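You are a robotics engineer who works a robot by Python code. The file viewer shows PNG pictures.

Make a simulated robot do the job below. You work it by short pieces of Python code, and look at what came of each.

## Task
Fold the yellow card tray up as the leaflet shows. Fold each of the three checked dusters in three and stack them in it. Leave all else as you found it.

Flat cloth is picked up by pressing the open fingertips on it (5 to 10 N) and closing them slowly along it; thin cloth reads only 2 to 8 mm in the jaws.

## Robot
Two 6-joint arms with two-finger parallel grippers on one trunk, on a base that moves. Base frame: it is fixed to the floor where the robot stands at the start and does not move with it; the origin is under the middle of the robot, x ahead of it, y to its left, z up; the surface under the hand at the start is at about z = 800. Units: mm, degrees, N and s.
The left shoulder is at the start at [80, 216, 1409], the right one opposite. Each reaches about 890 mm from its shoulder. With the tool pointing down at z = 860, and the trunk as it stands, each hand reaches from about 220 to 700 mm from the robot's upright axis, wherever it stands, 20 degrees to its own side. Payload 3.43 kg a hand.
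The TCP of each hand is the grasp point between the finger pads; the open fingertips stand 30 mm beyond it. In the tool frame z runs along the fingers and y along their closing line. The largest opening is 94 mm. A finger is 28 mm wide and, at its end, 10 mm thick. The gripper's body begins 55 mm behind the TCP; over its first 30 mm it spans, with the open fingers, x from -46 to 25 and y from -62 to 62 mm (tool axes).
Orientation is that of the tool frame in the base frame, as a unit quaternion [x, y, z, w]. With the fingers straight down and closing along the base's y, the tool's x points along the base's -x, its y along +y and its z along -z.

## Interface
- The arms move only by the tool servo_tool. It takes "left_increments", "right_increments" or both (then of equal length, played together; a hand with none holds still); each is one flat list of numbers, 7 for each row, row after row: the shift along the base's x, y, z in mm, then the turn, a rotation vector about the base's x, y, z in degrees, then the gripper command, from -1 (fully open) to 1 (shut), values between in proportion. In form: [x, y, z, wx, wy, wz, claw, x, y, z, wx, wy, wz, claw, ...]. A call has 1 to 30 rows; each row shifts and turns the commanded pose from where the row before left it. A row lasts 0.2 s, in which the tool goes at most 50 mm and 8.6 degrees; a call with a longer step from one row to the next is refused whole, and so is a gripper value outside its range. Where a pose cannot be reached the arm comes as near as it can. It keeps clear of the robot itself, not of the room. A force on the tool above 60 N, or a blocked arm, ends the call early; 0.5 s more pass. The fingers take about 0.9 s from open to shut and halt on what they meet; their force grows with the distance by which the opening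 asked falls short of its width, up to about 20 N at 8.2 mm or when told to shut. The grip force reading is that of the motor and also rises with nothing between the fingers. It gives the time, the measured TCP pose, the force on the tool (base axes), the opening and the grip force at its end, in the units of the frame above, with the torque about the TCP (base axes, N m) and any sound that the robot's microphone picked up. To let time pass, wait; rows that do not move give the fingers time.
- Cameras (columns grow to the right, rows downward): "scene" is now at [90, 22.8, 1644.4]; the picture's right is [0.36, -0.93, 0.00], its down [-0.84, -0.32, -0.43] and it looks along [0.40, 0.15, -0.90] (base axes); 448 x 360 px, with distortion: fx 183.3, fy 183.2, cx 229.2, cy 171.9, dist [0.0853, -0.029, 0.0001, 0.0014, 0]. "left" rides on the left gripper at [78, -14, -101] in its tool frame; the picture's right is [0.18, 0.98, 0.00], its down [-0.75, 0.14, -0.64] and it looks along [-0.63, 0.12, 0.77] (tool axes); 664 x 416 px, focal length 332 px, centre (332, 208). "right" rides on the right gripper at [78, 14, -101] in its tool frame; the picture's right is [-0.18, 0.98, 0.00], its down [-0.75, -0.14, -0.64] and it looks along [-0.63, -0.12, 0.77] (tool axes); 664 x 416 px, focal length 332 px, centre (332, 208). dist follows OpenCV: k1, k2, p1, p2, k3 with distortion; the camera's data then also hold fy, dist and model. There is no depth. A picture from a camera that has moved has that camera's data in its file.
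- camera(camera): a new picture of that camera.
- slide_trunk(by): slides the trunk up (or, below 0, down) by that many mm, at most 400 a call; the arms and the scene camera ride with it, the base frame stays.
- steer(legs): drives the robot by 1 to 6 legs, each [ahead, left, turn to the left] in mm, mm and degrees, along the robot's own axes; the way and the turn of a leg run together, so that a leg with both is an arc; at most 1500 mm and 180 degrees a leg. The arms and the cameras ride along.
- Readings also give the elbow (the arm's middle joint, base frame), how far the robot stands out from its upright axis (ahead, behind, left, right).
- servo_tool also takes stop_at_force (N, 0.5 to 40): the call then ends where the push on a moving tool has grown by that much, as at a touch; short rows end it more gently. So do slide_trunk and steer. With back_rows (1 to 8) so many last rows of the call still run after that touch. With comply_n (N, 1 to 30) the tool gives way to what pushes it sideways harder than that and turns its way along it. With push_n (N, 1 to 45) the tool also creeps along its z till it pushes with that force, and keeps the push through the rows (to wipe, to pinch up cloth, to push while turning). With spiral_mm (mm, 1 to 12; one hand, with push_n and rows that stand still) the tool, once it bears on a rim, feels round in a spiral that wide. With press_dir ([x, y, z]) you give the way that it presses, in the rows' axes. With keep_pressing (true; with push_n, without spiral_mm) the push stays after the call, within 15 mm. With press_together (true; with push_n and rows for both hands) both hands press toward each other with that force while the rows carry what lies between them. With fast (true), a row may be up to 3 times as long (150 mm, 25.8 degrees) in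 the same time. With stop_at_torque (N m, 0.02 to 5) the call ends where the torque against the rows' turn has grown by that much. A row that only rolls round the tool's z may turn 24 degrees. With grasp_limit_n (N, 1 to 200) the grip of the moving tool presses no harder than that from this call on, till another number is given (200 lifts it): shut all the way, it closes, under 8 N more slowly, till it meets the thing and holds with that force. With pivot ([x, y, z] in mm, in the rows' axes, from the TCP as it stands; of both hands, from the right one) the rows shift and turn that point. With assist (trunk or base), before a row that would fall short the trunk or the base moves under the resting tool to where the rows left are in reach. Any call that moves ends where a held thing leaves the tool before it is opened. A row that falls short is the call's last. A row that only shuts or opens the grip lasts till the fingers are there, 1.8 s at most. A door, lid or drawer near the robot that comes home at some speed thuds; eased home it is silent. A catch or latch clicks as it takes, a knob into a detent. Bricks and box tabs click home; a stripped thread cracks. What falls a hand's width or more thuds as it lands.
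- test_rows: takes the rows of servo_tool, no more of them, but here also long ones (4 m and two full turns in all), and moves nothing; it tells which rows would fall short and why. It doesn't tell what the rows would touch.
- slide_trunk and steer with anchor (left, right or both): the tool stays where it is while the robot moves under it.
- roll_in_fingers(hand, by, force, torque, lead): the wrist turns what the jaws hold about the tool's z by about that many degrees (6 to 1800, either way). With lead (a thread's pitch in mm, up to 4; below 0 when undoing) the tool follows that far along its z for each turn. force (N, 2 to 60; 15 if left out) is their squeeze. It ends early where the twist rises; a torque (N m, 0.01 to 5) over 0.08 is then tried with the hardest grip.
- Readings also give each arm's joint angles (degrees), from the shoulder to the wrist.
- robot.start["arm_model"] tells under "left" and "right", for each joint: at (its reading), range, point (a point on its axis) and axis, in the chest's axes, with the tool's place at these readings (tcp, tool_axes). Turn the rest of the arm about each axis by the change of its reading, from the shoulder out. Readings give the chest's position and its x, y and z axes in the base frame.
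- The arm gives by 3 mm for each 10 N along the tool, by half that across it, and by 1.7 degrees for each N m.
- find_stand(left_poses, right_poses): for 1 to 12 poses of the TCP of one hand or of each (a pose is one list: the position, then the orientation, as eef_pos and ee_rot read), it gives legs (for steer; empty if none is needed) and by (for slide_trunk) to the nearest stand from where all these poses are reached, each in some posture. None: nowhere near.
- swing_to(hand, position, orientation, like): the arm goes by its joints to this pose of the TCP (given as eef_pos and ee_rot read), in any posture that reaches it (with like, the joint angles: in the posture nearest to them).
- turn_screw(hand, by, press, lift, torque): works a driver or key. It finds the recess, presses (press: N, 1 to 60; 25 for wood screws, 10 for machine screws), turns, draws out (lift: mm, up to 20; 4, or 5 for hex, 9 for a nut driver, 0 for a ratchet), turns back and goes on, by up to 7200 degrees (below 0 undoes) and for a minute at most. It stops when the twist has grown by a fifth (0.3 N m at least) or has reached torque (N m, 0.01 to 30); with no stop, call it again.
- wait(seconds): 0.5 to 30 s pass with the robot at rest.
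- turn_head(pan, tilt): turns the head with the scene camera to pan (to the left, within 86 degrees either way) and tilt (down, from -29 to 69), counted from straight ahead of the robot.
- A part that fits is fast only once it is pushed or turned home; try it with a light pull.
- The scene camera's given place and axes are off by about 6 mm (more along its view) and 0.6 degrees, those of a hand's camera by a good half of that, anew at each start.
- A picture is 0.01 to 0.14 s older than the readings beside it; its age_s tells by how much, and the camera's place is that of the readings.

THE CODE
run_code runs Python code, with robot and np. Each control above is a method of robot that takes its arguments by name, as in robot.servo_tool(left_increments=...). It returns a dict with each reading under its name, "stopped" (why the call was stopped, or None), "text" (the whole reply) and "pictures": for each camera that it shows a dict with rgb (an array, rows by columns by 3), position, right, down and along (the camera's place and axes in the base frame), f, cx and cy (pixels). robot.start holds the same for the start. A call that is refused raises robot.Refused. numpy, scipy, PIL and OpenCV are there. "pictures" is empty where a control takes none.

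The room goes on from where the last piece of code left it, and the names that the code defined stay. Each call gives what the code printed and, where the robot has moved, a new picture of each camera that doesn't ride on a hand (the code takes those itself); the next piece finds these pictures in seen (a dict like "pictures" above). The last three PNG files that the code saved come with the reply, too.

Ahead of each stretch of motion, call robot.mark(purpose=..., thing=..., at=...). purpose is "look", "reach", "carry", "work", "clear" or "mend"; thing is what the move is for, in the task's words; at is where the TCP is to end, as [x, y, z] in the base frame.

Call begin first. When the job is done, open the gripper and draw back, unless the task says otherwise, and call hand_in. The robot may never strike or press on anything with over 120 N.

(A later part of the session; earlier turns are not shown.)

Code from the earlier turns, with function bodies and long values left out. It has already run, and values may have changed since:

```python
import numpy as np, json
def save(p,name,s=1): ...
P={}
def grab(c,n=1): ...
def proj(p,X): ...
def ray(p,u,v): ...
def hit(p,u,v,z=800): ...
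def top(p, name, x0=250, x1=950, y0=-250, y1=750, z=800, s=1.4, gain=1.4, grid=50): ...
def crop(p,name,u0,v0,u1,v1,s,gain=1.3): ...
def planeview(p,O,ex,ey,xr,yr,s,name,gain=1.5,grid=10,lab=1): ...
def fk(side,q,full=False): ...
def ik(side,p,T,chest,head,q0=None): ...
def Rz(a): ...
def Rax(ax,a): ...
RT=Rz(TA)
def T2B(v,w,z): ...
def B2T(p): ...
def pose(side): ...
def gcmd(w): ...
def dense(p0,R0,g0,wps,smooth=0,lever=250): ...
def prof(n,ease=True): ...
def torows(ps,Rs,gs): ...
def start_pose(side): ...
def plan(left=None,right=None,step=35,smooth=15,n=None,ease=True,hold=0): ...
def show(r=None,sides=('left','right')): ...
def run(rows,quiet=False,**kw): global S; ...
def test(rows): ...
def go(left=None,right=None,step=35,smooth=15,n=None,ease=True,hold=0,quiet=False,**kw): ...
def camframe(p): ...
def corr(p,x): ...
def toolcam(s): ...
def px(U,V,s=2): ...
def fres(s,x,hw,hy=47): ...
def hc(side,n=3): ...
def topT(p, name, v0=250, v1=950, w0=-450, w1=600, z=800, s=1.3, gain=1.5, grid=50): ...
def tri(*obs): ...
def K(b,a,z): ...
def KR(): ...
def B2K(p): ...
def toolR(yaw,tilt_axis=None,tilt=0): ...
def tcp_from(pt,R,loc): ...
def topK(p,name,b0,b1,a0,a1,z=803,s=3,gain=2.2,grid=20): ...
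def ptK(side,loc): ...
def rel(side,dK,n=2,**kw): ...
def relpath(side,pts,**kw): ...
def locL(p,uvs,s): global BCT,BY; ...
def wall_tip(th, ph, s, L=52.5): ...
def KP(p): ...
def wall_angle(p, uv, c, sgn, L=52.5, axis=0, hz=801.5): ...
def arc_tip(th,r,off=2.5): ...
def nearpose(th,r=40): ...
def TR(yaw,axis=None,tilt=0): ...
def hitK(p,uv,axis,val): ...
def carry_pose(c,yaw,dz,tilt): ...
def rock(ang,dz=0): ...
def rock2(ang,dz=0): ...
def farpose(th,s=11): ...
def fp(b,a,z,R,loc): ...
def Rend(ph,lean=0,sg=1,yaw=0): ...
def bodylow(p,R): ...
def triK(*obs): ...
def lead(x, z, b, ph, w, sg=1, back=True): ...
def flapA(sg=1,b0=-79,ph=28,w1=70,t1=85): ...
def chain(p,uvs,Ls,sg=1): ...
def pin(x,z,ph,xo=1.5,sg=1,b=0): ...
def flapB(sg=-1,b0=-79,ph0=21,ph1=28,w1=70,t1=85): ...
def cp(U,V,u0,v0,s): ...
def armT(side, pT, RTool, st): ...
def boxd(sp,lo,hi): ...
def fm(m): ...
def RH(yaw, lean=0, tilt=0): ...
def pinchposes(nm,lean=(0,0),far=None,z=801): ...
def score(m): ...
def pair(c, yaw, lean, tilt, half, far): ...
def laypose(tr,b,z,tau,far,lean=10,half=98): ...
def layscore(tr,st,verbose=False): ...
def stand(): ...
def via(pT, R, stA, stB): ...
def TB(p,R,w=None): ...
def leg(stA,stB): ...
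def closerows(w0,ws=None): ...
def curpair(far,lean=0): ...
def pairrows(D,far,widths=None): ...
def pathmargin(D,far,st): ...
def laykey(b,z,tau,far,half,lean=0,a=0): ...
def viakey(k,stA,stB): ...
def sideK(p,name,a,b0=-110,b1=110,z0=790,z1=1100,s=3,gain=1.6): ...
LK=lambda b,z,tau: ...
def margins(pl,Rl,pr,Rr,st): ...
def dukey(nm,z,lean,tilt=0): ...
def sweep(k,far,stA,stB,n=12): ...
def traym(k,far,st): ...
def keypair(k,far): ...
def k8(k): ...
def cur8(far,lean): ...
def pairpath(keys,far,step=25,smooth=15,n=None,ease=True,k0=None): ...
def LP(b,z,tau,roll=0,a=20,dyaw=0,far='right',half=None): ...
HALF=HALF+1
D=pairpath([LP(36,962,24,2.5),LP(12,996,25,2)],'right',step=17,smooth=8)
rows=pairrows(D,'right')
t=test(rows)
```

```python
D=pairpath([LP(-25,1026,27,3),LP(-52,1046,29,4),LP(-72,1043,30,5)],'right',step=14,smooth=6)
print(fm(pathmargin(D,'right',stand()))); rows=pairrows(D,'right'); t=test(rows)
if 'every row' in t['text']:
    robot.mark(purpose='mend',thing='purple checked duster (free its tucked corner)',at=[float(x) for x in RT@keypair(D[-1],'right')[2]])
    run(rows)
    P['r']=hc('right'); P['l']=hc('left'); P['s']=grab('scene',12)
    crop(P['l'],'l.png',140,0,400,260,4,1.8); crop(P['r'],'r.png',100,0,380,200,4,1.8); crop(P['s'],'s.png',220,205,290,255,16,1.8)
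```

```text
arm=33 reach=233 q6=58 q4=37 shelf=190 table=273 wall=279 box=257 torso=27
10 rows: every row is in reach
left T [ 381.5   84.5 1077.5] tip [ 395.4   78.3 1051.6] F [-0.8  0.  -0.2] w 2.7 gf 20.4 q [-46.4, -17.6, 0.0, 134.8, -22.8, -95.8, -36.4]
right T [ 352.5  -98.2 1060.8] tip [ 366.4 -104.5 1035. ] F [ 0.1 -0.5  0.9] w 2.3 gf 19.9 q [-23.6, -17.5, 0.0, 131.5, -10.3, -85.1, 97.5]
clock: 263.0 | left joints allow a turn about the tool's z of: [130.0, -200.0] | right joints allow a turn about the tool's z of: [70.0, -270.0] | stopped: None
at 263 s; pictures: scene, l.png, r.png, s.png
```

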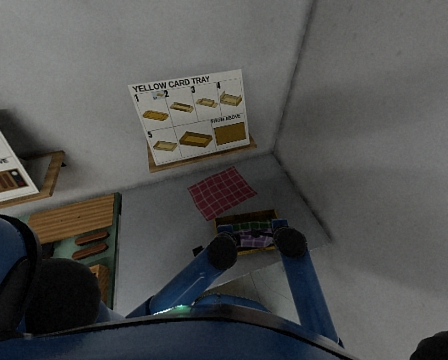

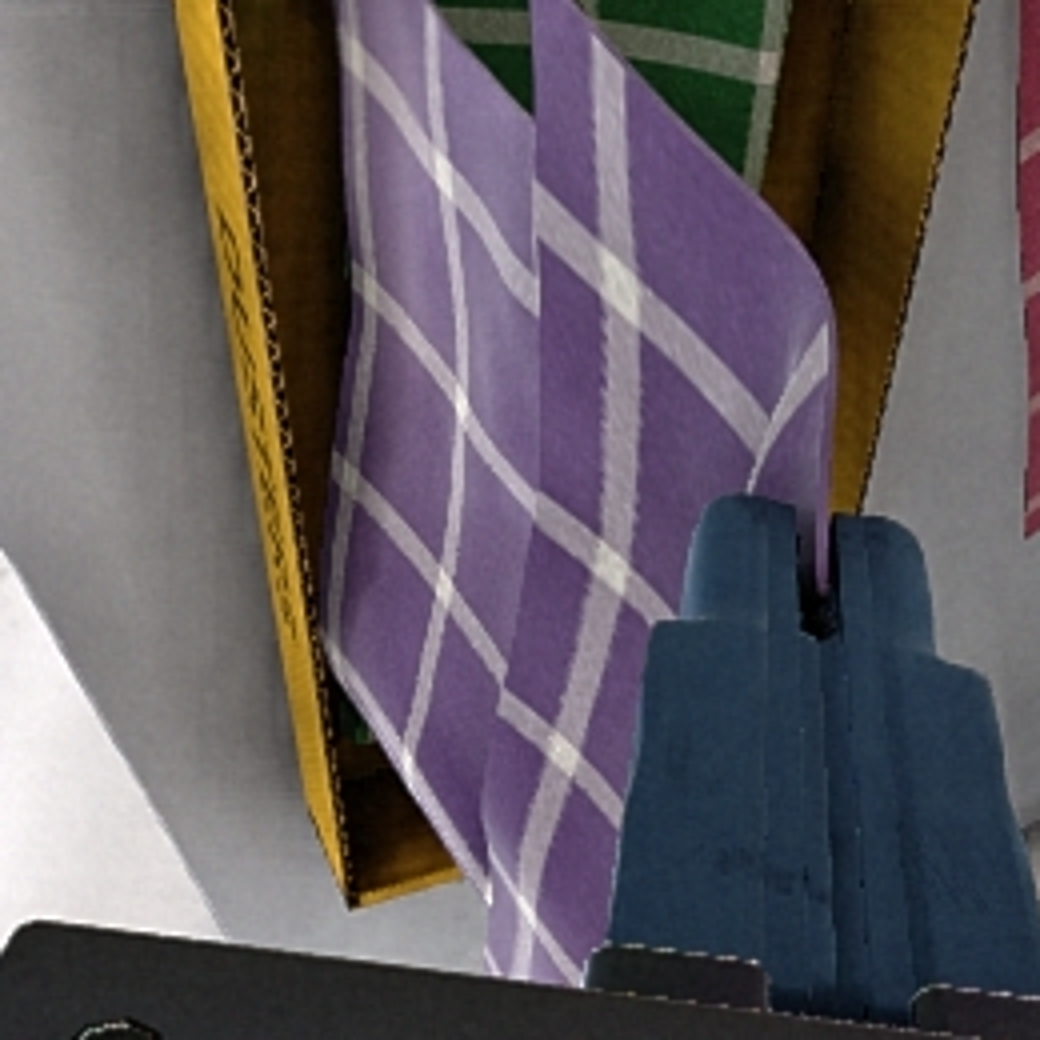

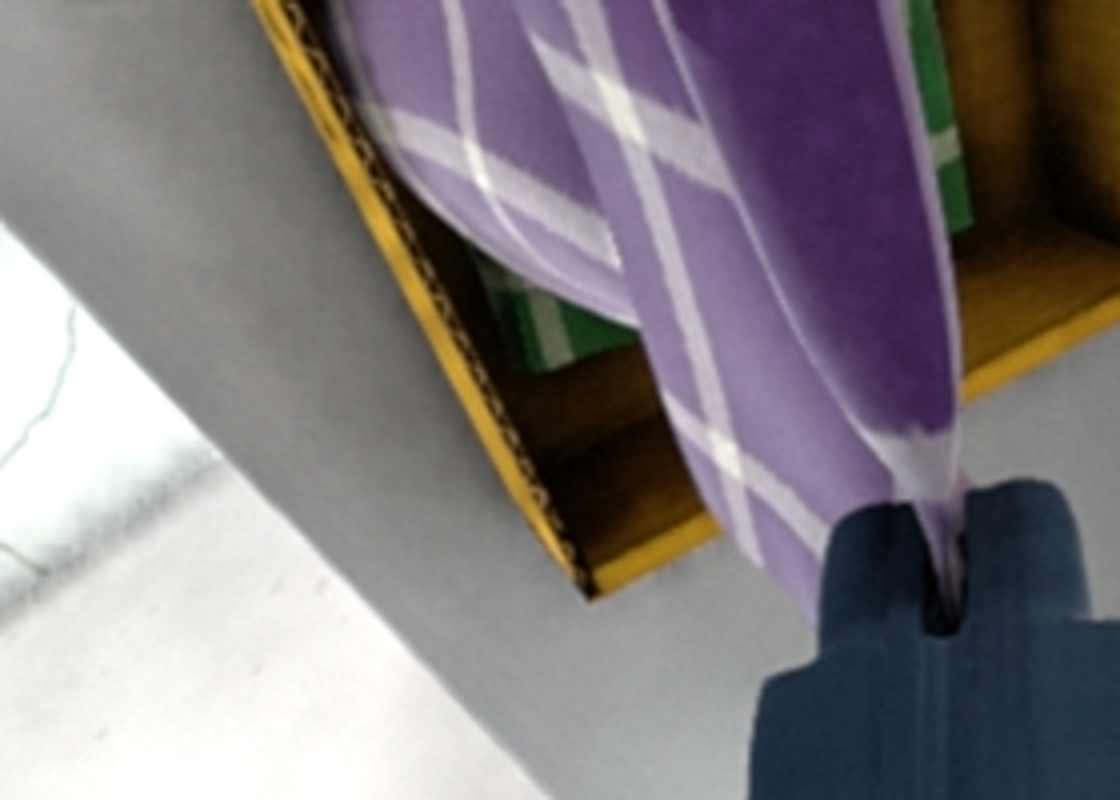

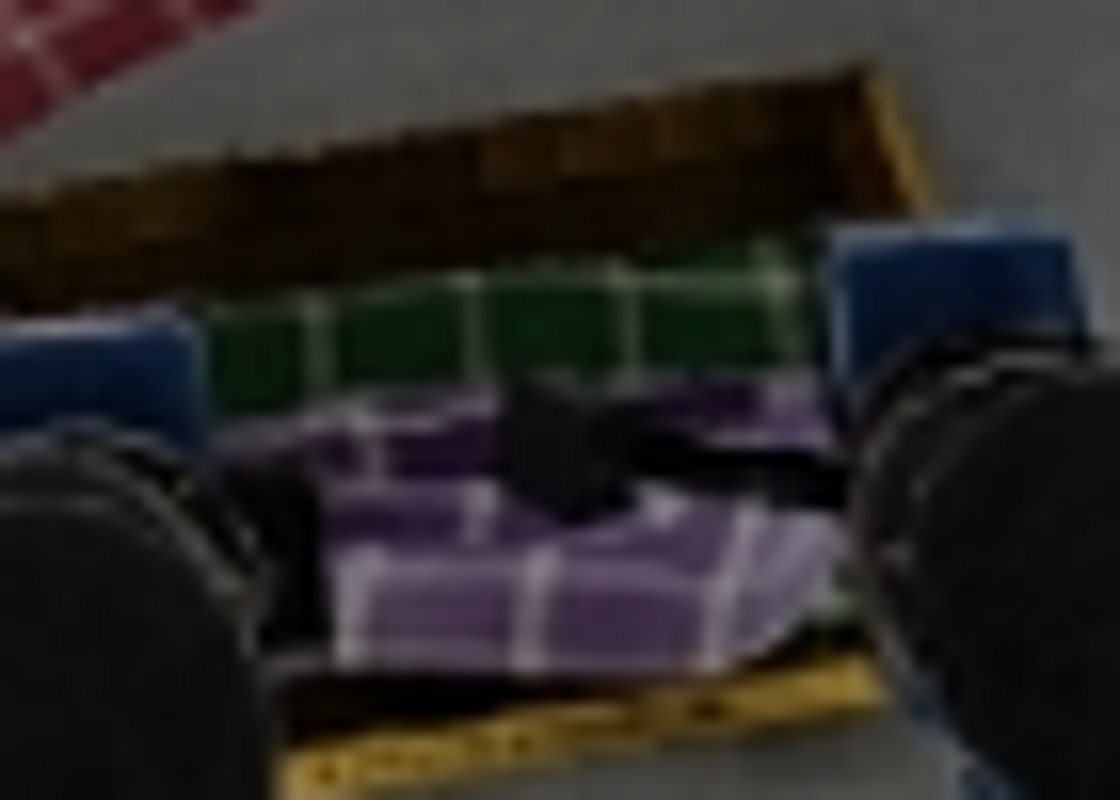

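```python
D=pairpath([LP(-67,1033,29,5),LP(-52,1026,28,5),LP(-28,1020,27,4.5),LP(-2,1016,26,4)],'right',step=11,smooth=3)
print(fm(pathmargin(D,'right',stand()))); rows=pairrows(D,'right'); t=test(rows)
if 'every row' in t['text']:
    robot.mark(purpose='work',thing='purple checked duster (trail its edge onto the green one)',at=[float(x) for x in RT@keypair(D[-1],'right')[2]])
    run(rows)
    P['r']=hc('right'); P['l']=hc('left'); P['s']=grab('scene',8)
    crop(P['r'],'c.png',0,0,400,260,3,2.0); topK(P['s'],'s.png',-130,150,-200,200,812,3,2.0); topK(P['l'],'a.png',-110,110,-180,180,814,3,2.2)
```

```text
arm=32 reach=257 q6=57 q4=37 shelf=204 table=278 wall=278 box=258 torso=27
10 rows: every row is in reach
left T [ 452.4   74.2 1048.6] tip [ 464.7   67.8 1022. ] F [-1.  -0.7 -0.4] w 2.7 gf 20.1 q [-29.8, -11.8, 0.0, 125.6, -13.0, -89.4, -48.2]
right T [ 423.8 -110.  1035.9] tip [ 436.1 -116.4 1009.3] F [-1.7  1.  -0.8] w 2.3 gf 20.2 q [-22.6, -4.9, 0.0, 116.7, -10.4, -86.2, 95.9]
clock: 266.9 | left joints allow a turn about the tool's z of: [120.0, -220.0] | right joints allow a turn about the tool's z of: [70.0, -260.0] | stopped: None
at 267 s; pictures: scene, c.png, s.png, a.png
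```

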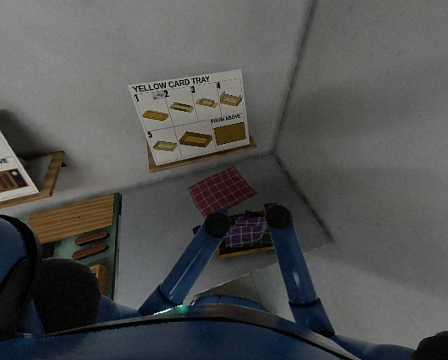

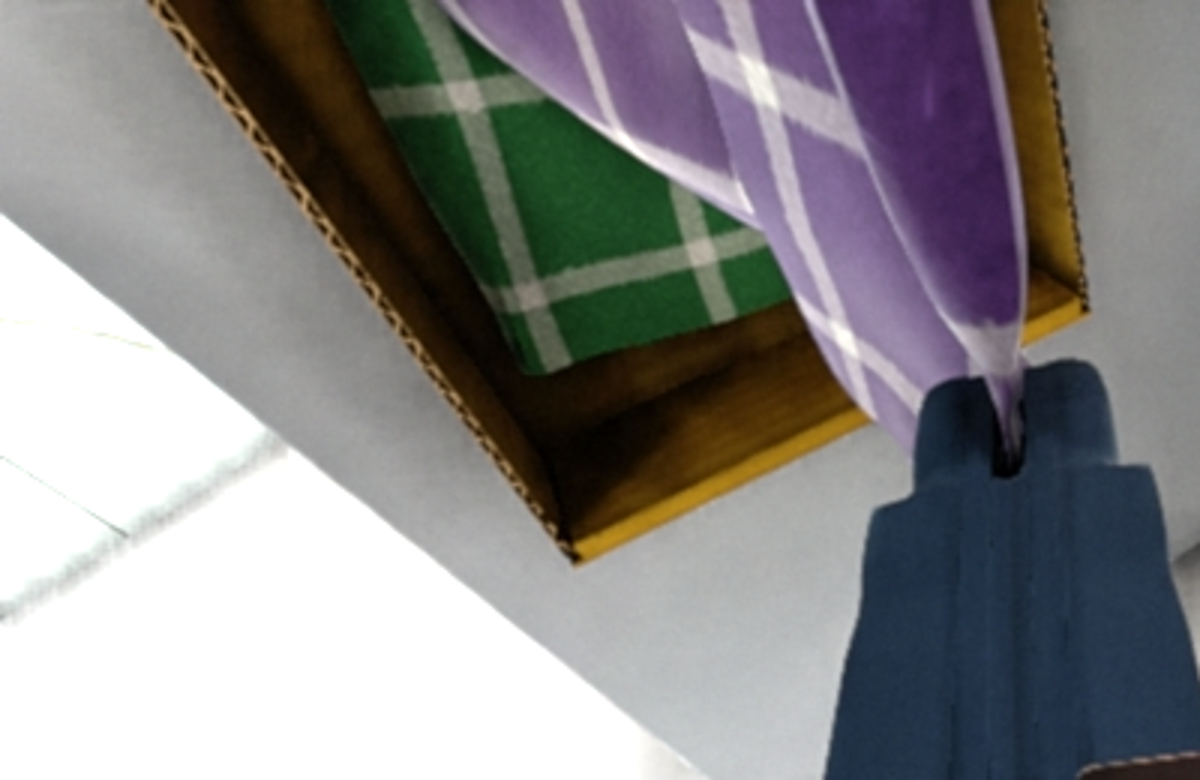

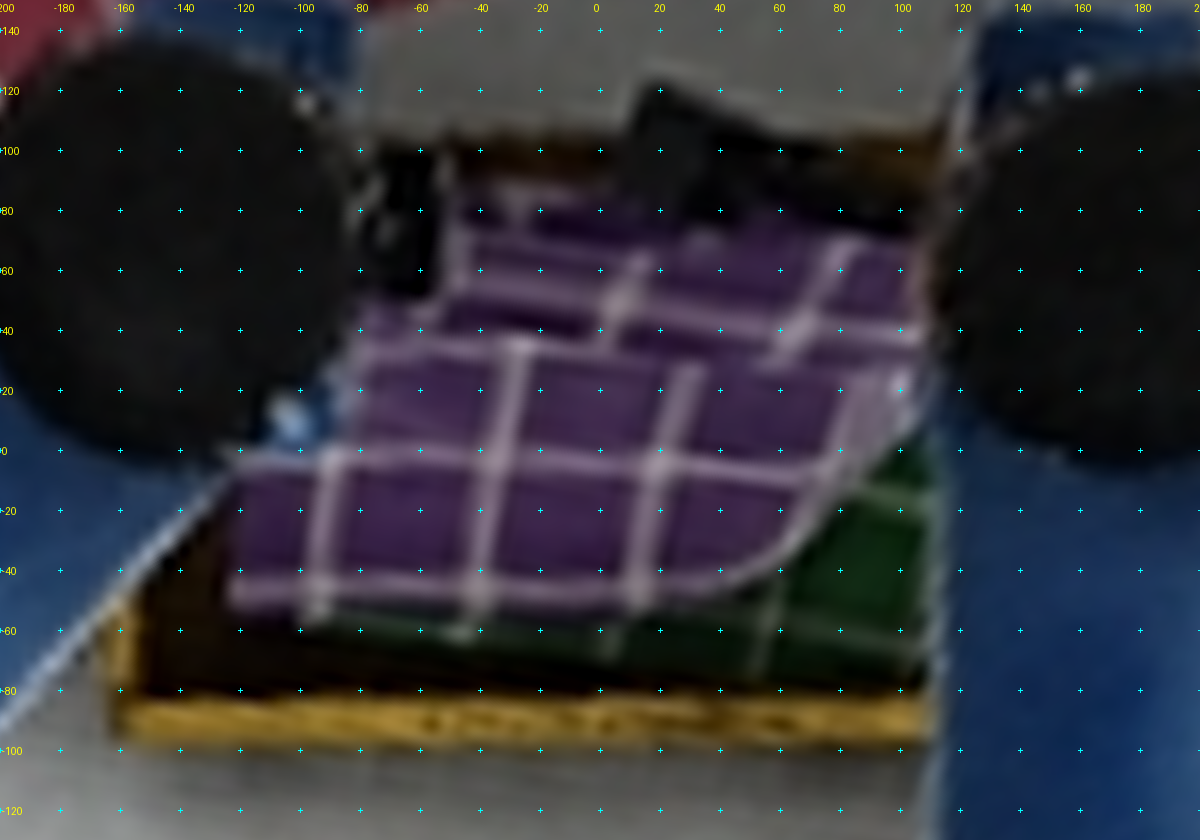

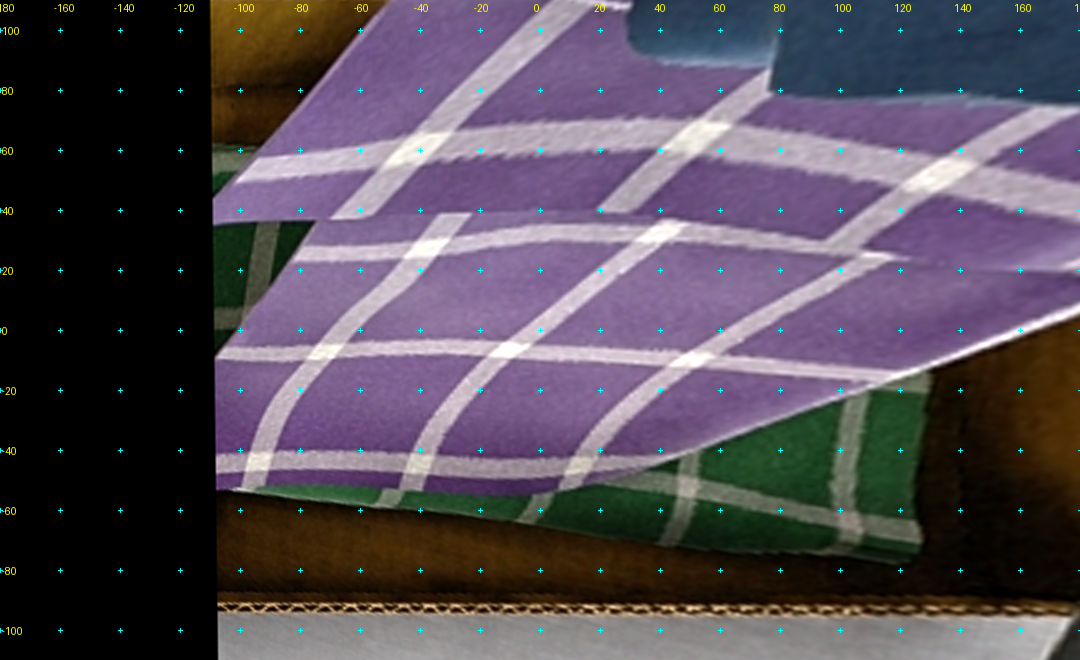

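```python
for b,z,tau in [(52,1040,14),(48,1026,10),(-58,917,-5),(-58,917,-12),(30,825,-20)]:
    print(b,z,tau,fm(margins(*keypair(LP(b,z,tau,3),'right'),stand())))
D=pairpath([LP(8,1034,24,4),LP(30,1043,20,4),LP(50,1040,16,4)],'right',step=13,smooth=6)
print(fm(pathmargin(D,'right',stand()))); rows=pairrows(D,'right'); t=test(rows)
if 'every row' in t['text']:
    robot.mark(purpose='mend',thing='purple checked duster (bring its edge to the far side of the tray)',at=[float(x) for x in RT@keypair(D[-1],'right')[2]])
    run(rows)
    P['r']=hc('right'); P['l']=hc('left'); P['s']=grab('scene',12)
    crop(P['l'],'l.png',140,0,440,260,3.5,1.8); crop(P['r'],'r.png',100,0,420,220,3.5,1.8); topK(P['s'],'s.png',-130,190,-200,200,825,3,2.0)
```

```text
52 1040 14 arm=33 reach=200 q6=31 q4=85 shelf=126 table=281 wall=268 box=314 torso=33
48 1026 10 arm=33 reach=185 q6=28 q4=94 shelf=123 table=281 wall=268 box=316 torso=34
-58 917 -5 arm=33 reach=158 q6=37 q4=122 shelf=207 table=260 wall=280 box=290 torso=32
-58 917 -12 arm=33 reach=135 q6=22 q4=135 shelf=180 table=258 wall=279 box=298 torso=33
30 825 -20 arm=33 reach=-21 q6=77 q4=265 shelf=102 table=190 wall=264 box=363 torso=45
arm=33 reach=208 q6=34 q4=62 shelf=133 table=278 wall=267 box=277 torso=32
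8 rows: every row is in reach
left T [ 508.6   64.5 1075.4] tip [ 516.    59.1 1046.9] F [-0.2 -1.2 -0.3] w 2.7 gf 19.8 q [-18.6, 1.5, 0.0, 119.8, -3.1, -103.7, -56.4]
right T [ 479.7 -118.6 1062.3] tip [ 487.  -124.2 1033.7] F [-1.4  0.1  0.9] w 2.3 gf 19.4 q [-21.6, 10.8, 0.0, 105.6, -9.5, -100.8, 92.0]
clock: 270.5 | left joints allow a turn about the tool's z of: [110.0, -220.0] | right joints allow a turn about the tool's z of: [80.0, -260.0] | stopped: None
at 271 s; pictures: scene, l.png, r.png, s.png
```

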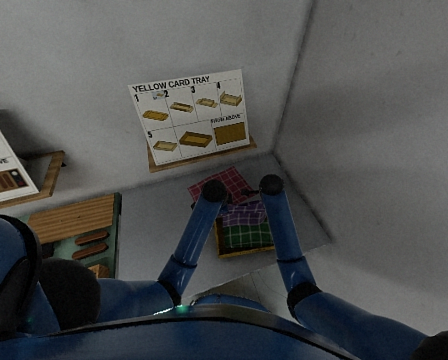

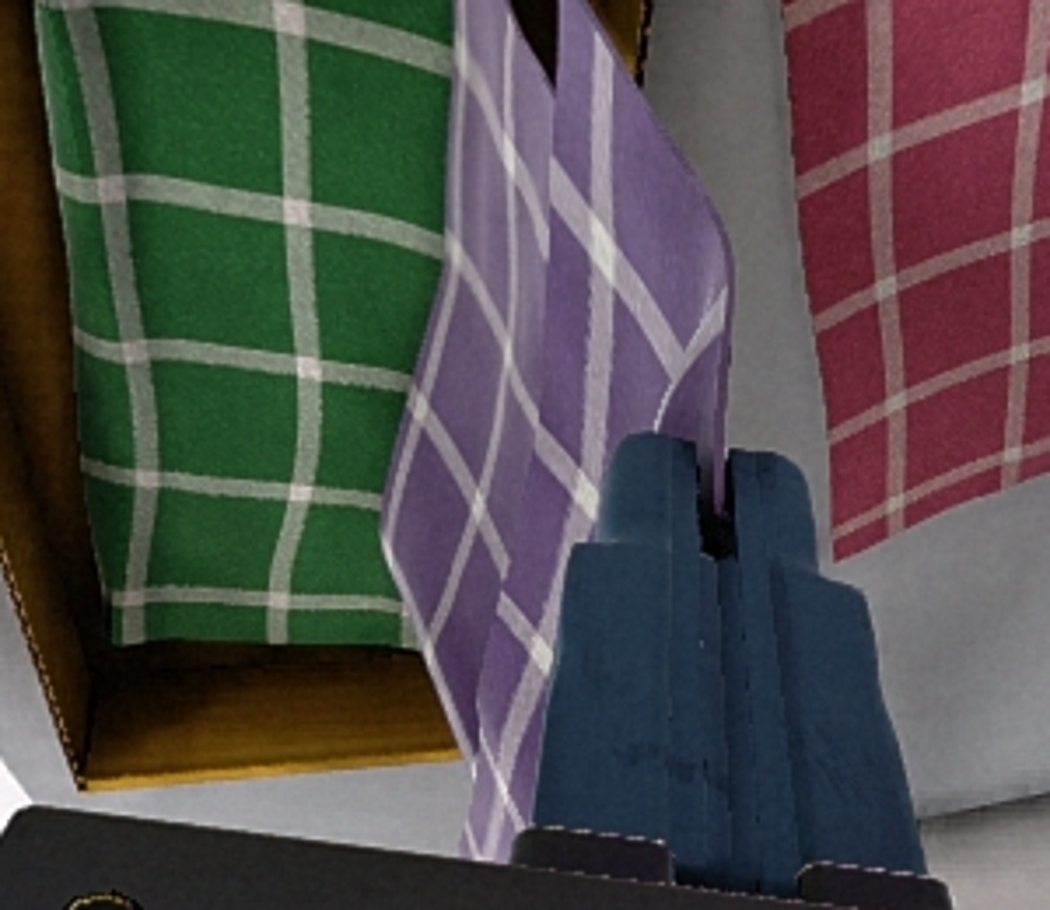

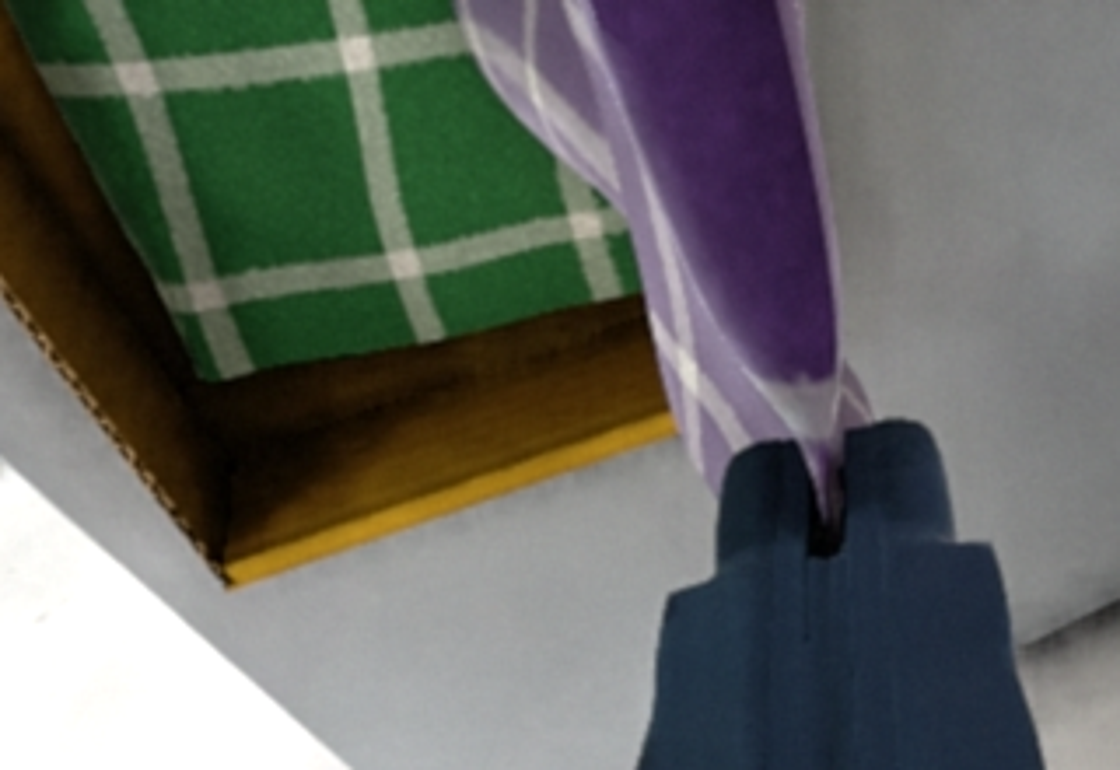

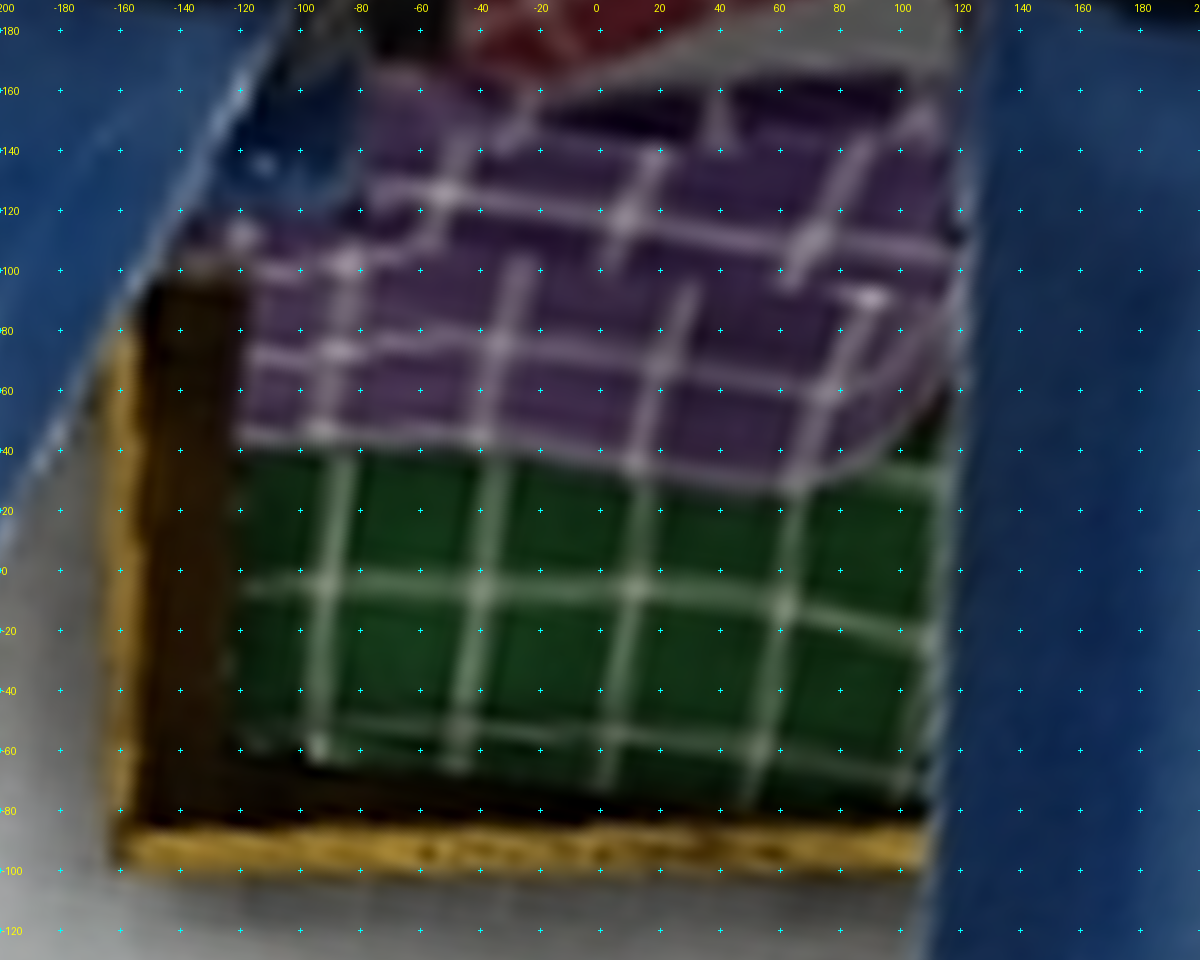

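```python
D=pairpath([LP(55,1030,14,4),LP(38,1013,12,4),LP(-8,967,8,3.5),LP(-54,921,4,3)],'right',step=14,smooth=3)
print(fm(pathmargin(D,'right',stand()))); rows=pairrows(D,'right'); t=test(rows)
if 'every row' in t['text']:
    robot.mark(purpose='work',thing='purple checked duster (lay its first third on the green one)',at=[float(x) for x in RT@keypair(D[-1],'right')[2]])
    run(rows)
    P['r']=hc('right'); P['l']=hc('left'); P['s']=grab('scene',8)
    crop(P['l'],'l.png',0,0,664,416,1.6,1.8); crop(P['r'],'r.png',0,0,664,416,1.6,1.8); topK(P['s'],'s.png',-130,150,-200,200,816,3,2.0)
```

```text
arm=33 reach=185 q6=34 q4=82 shelf=126 table=264 wall=266 box=282 torso=32
14 rows: every row is in reach
left T [411.6  80.3 955. ] tip [413.2  75.4 925.4] F [-1.3 -0.3  0.4] w 2.7 gf 20.3 q [-24.9, -10.3, 0.0, 110.8, 3.5, -91.4, -47.0]
right T [ 383.1 -103.3  945.2] tip [ 384.4 -108.3  915.7] F [ 0.4 -0.9  0.2] w 2.3 gf 20.0 q [-22.6, -1.1, 0.0, 99.9, -9.4, -95.4, 93.3]
clock: 274.9 | left joints allow a turn about the tool's z of: [120.0, -220.0] | right joints allow a turn about the tool's z of: [70.0, -260.0] | stopped: None
at 275 s; pictures: scene, l.png, r.png, s.png
```

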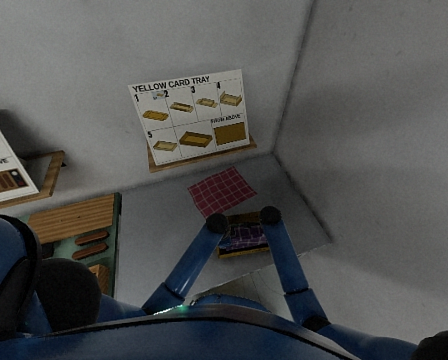

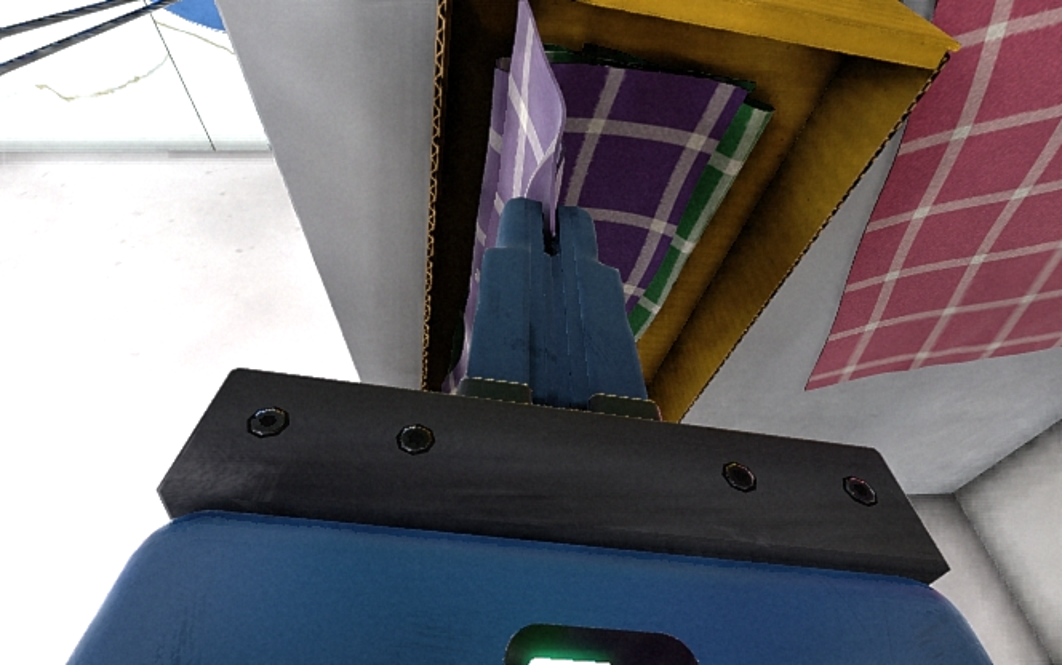

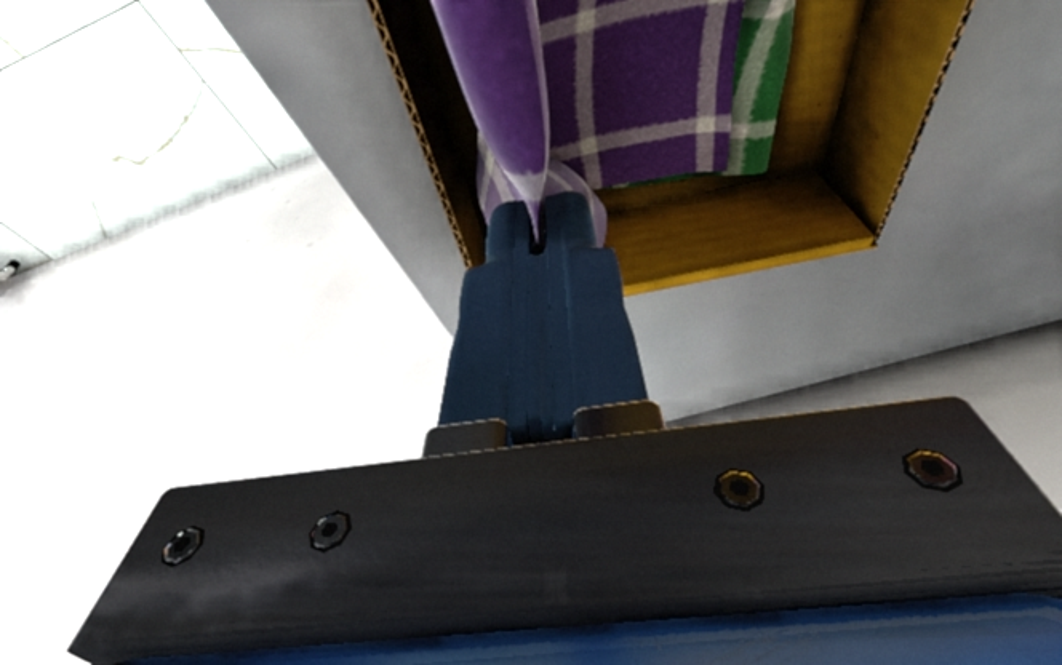

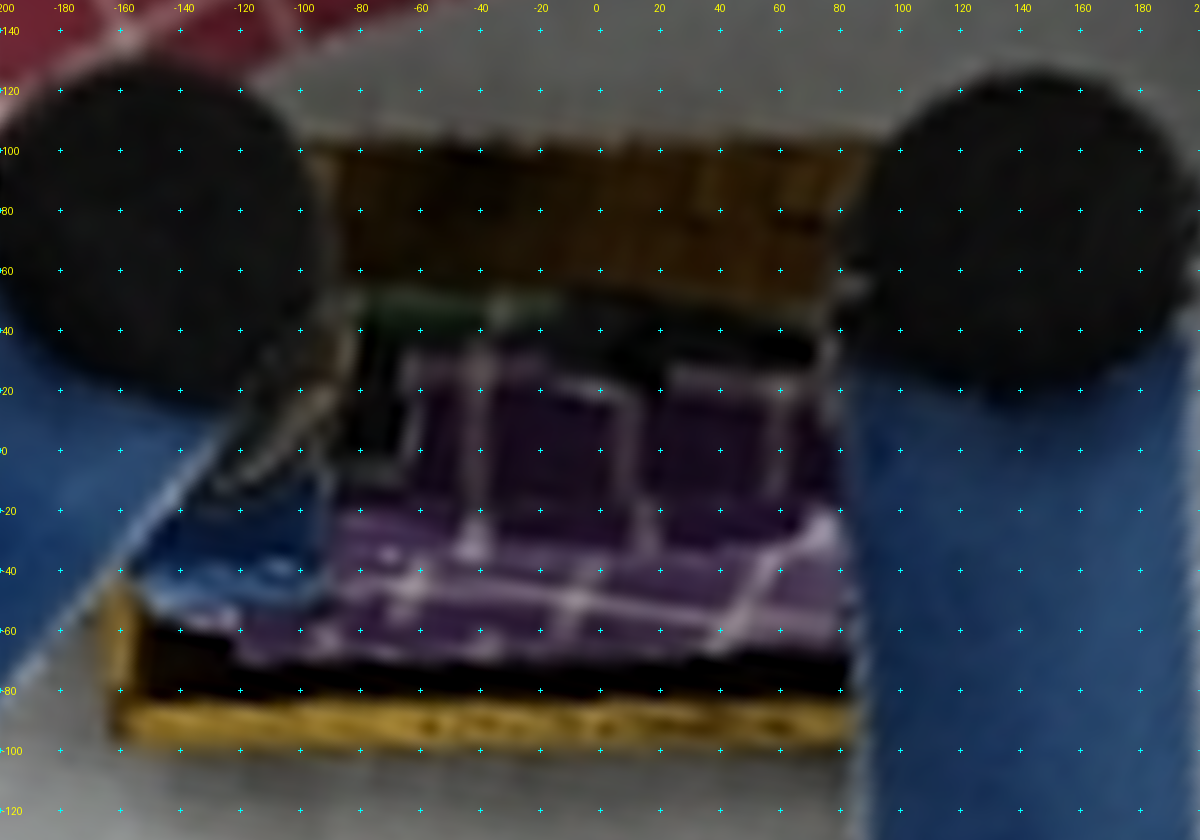

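```python
for nm,c,uv in [('left corner','l',(748,90)),('l7 x1','l',(700,141)),('l7 x2','l',(660,226)),('l7 x3','l',(633,295)),('l6 x1','l',(597,125)),('belly left','l',(497,62)),('right corner','r',(727,172)),('r l7 x5','r',(708,123)),('r edge top','r',(745,0)),('green far left','l',(773,110))]:
    print(nm,hitK(P[c],px(*uv,1.6),2,815))
st=stand(); k0=cur8('right',12)
for dz in (0,-40,-60):
    s_=st[:3]+(st[3]+dz,); print(dz,fm(margins(*keypair(k0,'right'),s_)),'|',fm(margins(*keypair(LP(22,828,-18,0),'right'),s_)))
```

```text
left corner [ 43.8 124.4 815. ]
l7 x1 [ 32.7  97.9 815. ]
l7 x2 [ 31.8  46.5 815. ]
l7 x3 [ 34.3  -7.6 815. ]
l6 x1 [-18.5  98.1 815. ]
belly left [-67.6 118.7 815. ]
right corner [  34.8 -134.6  815. ]
r l7 x5 [  24.1 -107.6  815. ]
r edge top [ 34.5 -62.  815. ]
green far left [ 59.9 117.7 815. ]
0 arm=33 reach=185 q6=59 q4=109 shelf=239 table=264 wall=282 box=282 torso=32 | arm=33 reach=-4 q6=81 q4=250 shelf=113 table=199 wall=270 box=348 torso=43
-40 arm=33 reach=212 q6=38 q4=89 shelf=239 table=230 wall=282 box=257 torso=32 | arm=33 reach=22 q6=58 q4=219 shelf=113 table=199 wall=270 box=316 torso=38
-60 arm=33 reach=225 q6=28 q4=80 shelf=239 table=213 wall=282 box=247 torso=32 | arm=33 reach=34 q6=47 q4=206 shelf=113 table=199 wall=270 box=302 torso=38
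at 275 s; pictures: none, as the robot has not moved
```

```python
robot.mark(purpose='work',thing='purple checked duster (fold it back over its first third)',at=[float(x) for x in RT@keypair(LP(25,828,-18,0),'right')[2]])
S=robot.slide_trunk(by=-45,anchor='both'); show()
D=pairpath([LP(-22,893,-3,2),LP(3,864,-10,1),LP(19,842,-16,0),LP(25,828,-18,0)],'right',step=13,smooth=5)
print(fm(pathmargin(D,'right',stand()))); rows=pairrows(D,'right'); t=test(rows)
if 'every row' in t['text']:
    run(rows)
    P['r']=hc('right'); P['l']=hc('left'); P['s']=grab('scene',8)
    crop(P['l'],'l.png',0,0,664,416,1.6,1.8); crop(P['r'],'r.png',0,0,664,416,1.6,1.8); topK(P['s'],'s.png',-130,150,-200,200,821,3,2.0)
```

```text
left T [412.1  80.3 955.9] tip [413.6  75.4 926.3] F [-1.  -0.6  0.6] w 2.7 gf 20.4 q [-24.8, -9.3, 0.0, 118.2, 3.5, -99.7, -46.5]
right T [ 383.5 -103.5  946.1] tip [ 384.9 -108.5  916.6] F [ 0.6 -0.2  0.9] w 2.3 gf 20.1 q [-22.5, -0.4, 0.0, 107.3, -9.6, -103.4, 91.9]
clock: 276.5 | stopped: None
arm=33 reach=23 q6=34 q4=87 shelf=111 table=199 wall=269 box=254 torso=32
13 rows: every row is in reach
left T [501.5  68.5 854.7] tip [491.6  63.8 826.8] F [-0.5 -0.4  0.7] w 2.7 gf 19.8 q [-7.8, 11.5, 0.0, 74.3, 18.6, -96.4, -61.4]
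right T [ 472.5 -115.6  855.3] tip [ 462.5 -120.5  827.4] F [0.6 0.8 2.2] w 2.3 gf 20.1 q [-22.6, 30.9, 0.0, 44.6, -10.8, -94.2, 92.8]
clock: 279.3 | left joints allow a turn about the tool's z of: [110.0, -230.0] | right joints allow a turn about the tool's z of: [80.0, -260.0] | stopped: None
at 279 s; pictures: scene, l.png, r.png, s.png
```

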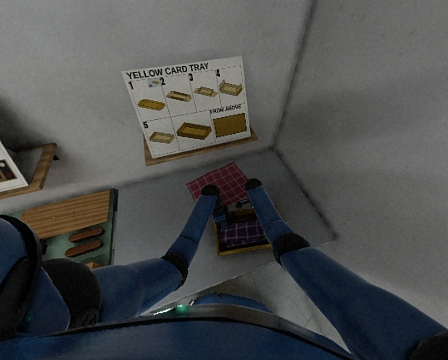

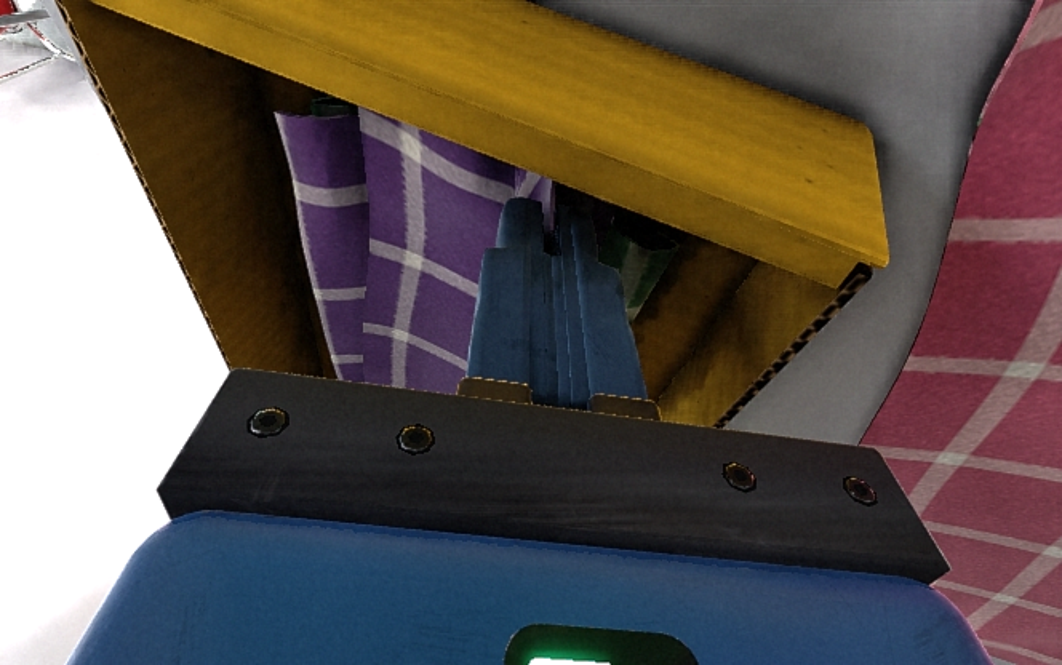

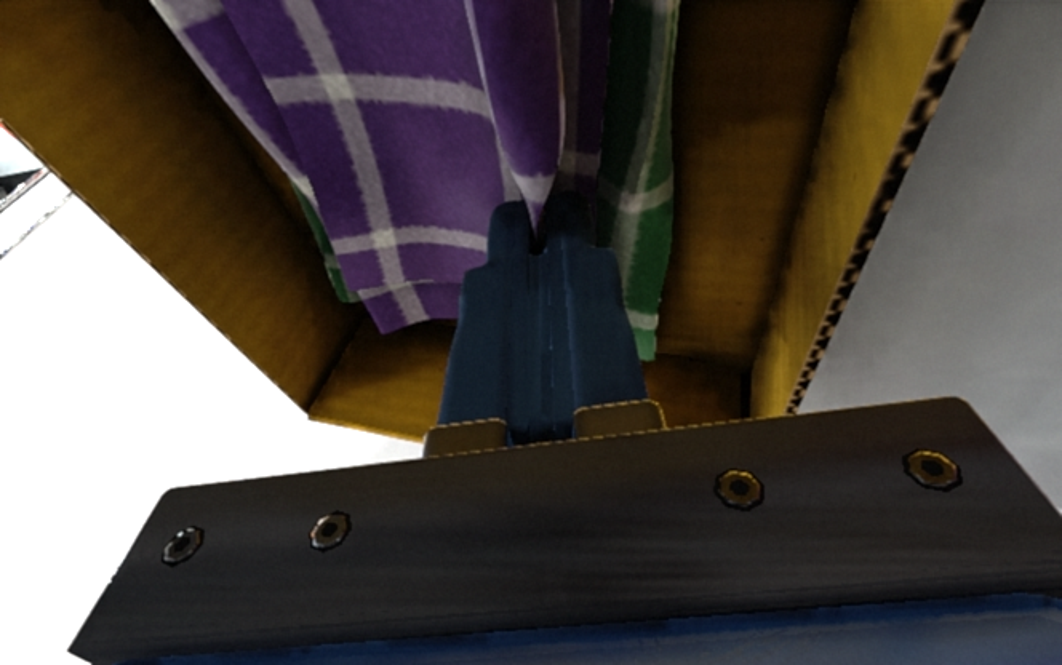

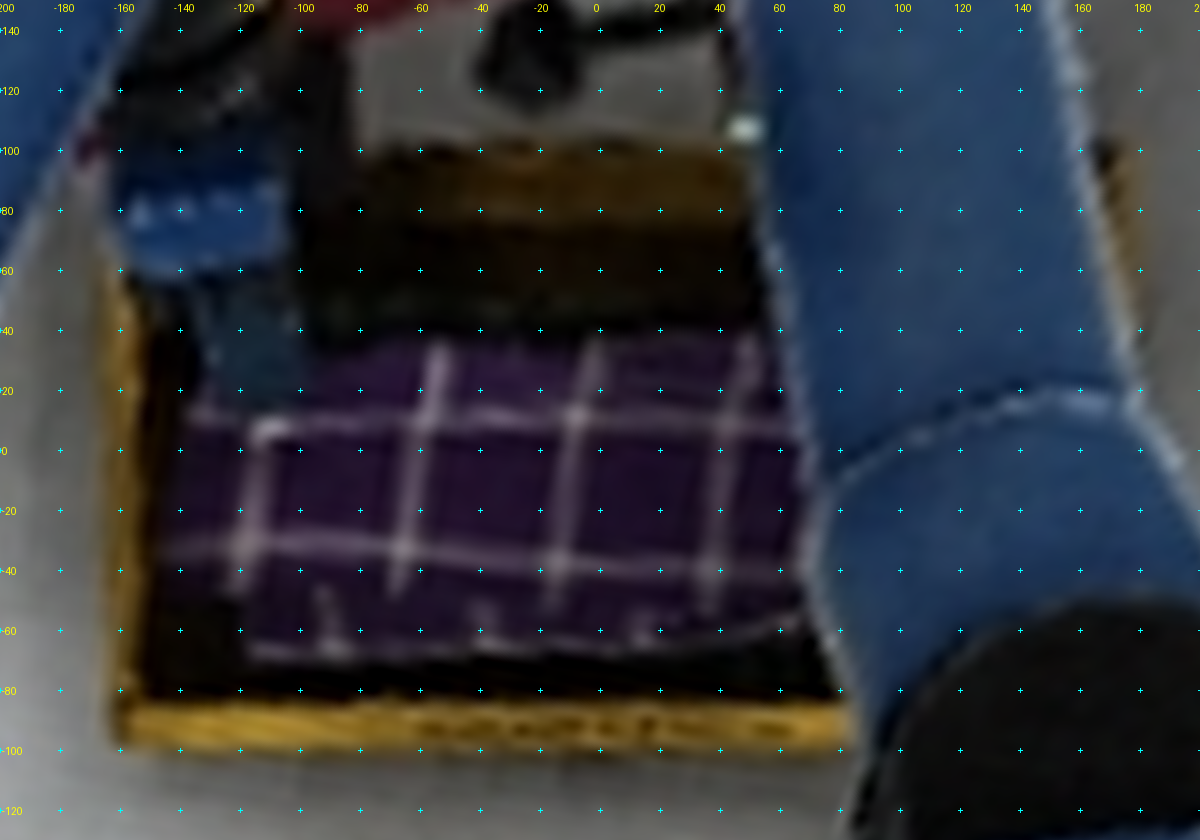

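```python
robot.mark(purpose='clear',thing='purple checked duster (let go)',at=[float(x) for x in RT@keypair(LP(44,880,-10,0),'right')[2]])
D=pairpath([LP(36,836,-18,0),LP(45,856,-15,0),LP(44,880,-10,0)],'right',step=18,smooth=4)
print(fm(pathmargin(D,'right',stand())))
rows=pairrows(D,'right',np.full(len(D),22.))
for s in rows: rows[s]=np.r_[[[0,0,0,0,0,0,gcmd(22)]],rows[s]]
t=test(rows)
if 'every row' in t['text']:
    run(rows)
    P['r']=hc('right'); P['l']=hc('left'); P['s']=grab('scene',8)
    topK(P['l'],'a.png',-110,110,-80,180,820,4,2.2); topK(P['r'],'b.png',-110,110,-180,60,820,4,2.2); crop(P['l'],'l.png',0,0,664,416,1.6,1.8)
```

```text
arm=33 reach=21 q6=42 q4=175 shelf=86 table=197 wall=267 box=304 torso=36
7 rows: every row is in reach
left T [515.1  66.2 909.3] tip [509.2  61.  880.4] F [-0.6  1.1  0.7] w 21.8 gf 0.1 q [-8.7, 8.5, 0.0, 89.3, 15.2, -100.7, -59.2]
right T [ 487.1 -118.7  908.8] tip [ 481.2 -124.   879.9] F [ 0.1 -0.8  0.2] w 22.3 gf 0.1 q [-22.4, 24.7, 0.0, 65.9, -11.3, -101.2, 91.3]
clock: 281.8 | left joints allow a turn about the tool's z of: [110.0, -230.0] | right joints allow a turn about the tool's z of: [80.0, -260.0] | stopped: None
at 282 s; pictures: scene, a.png, b.png, l.png
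```

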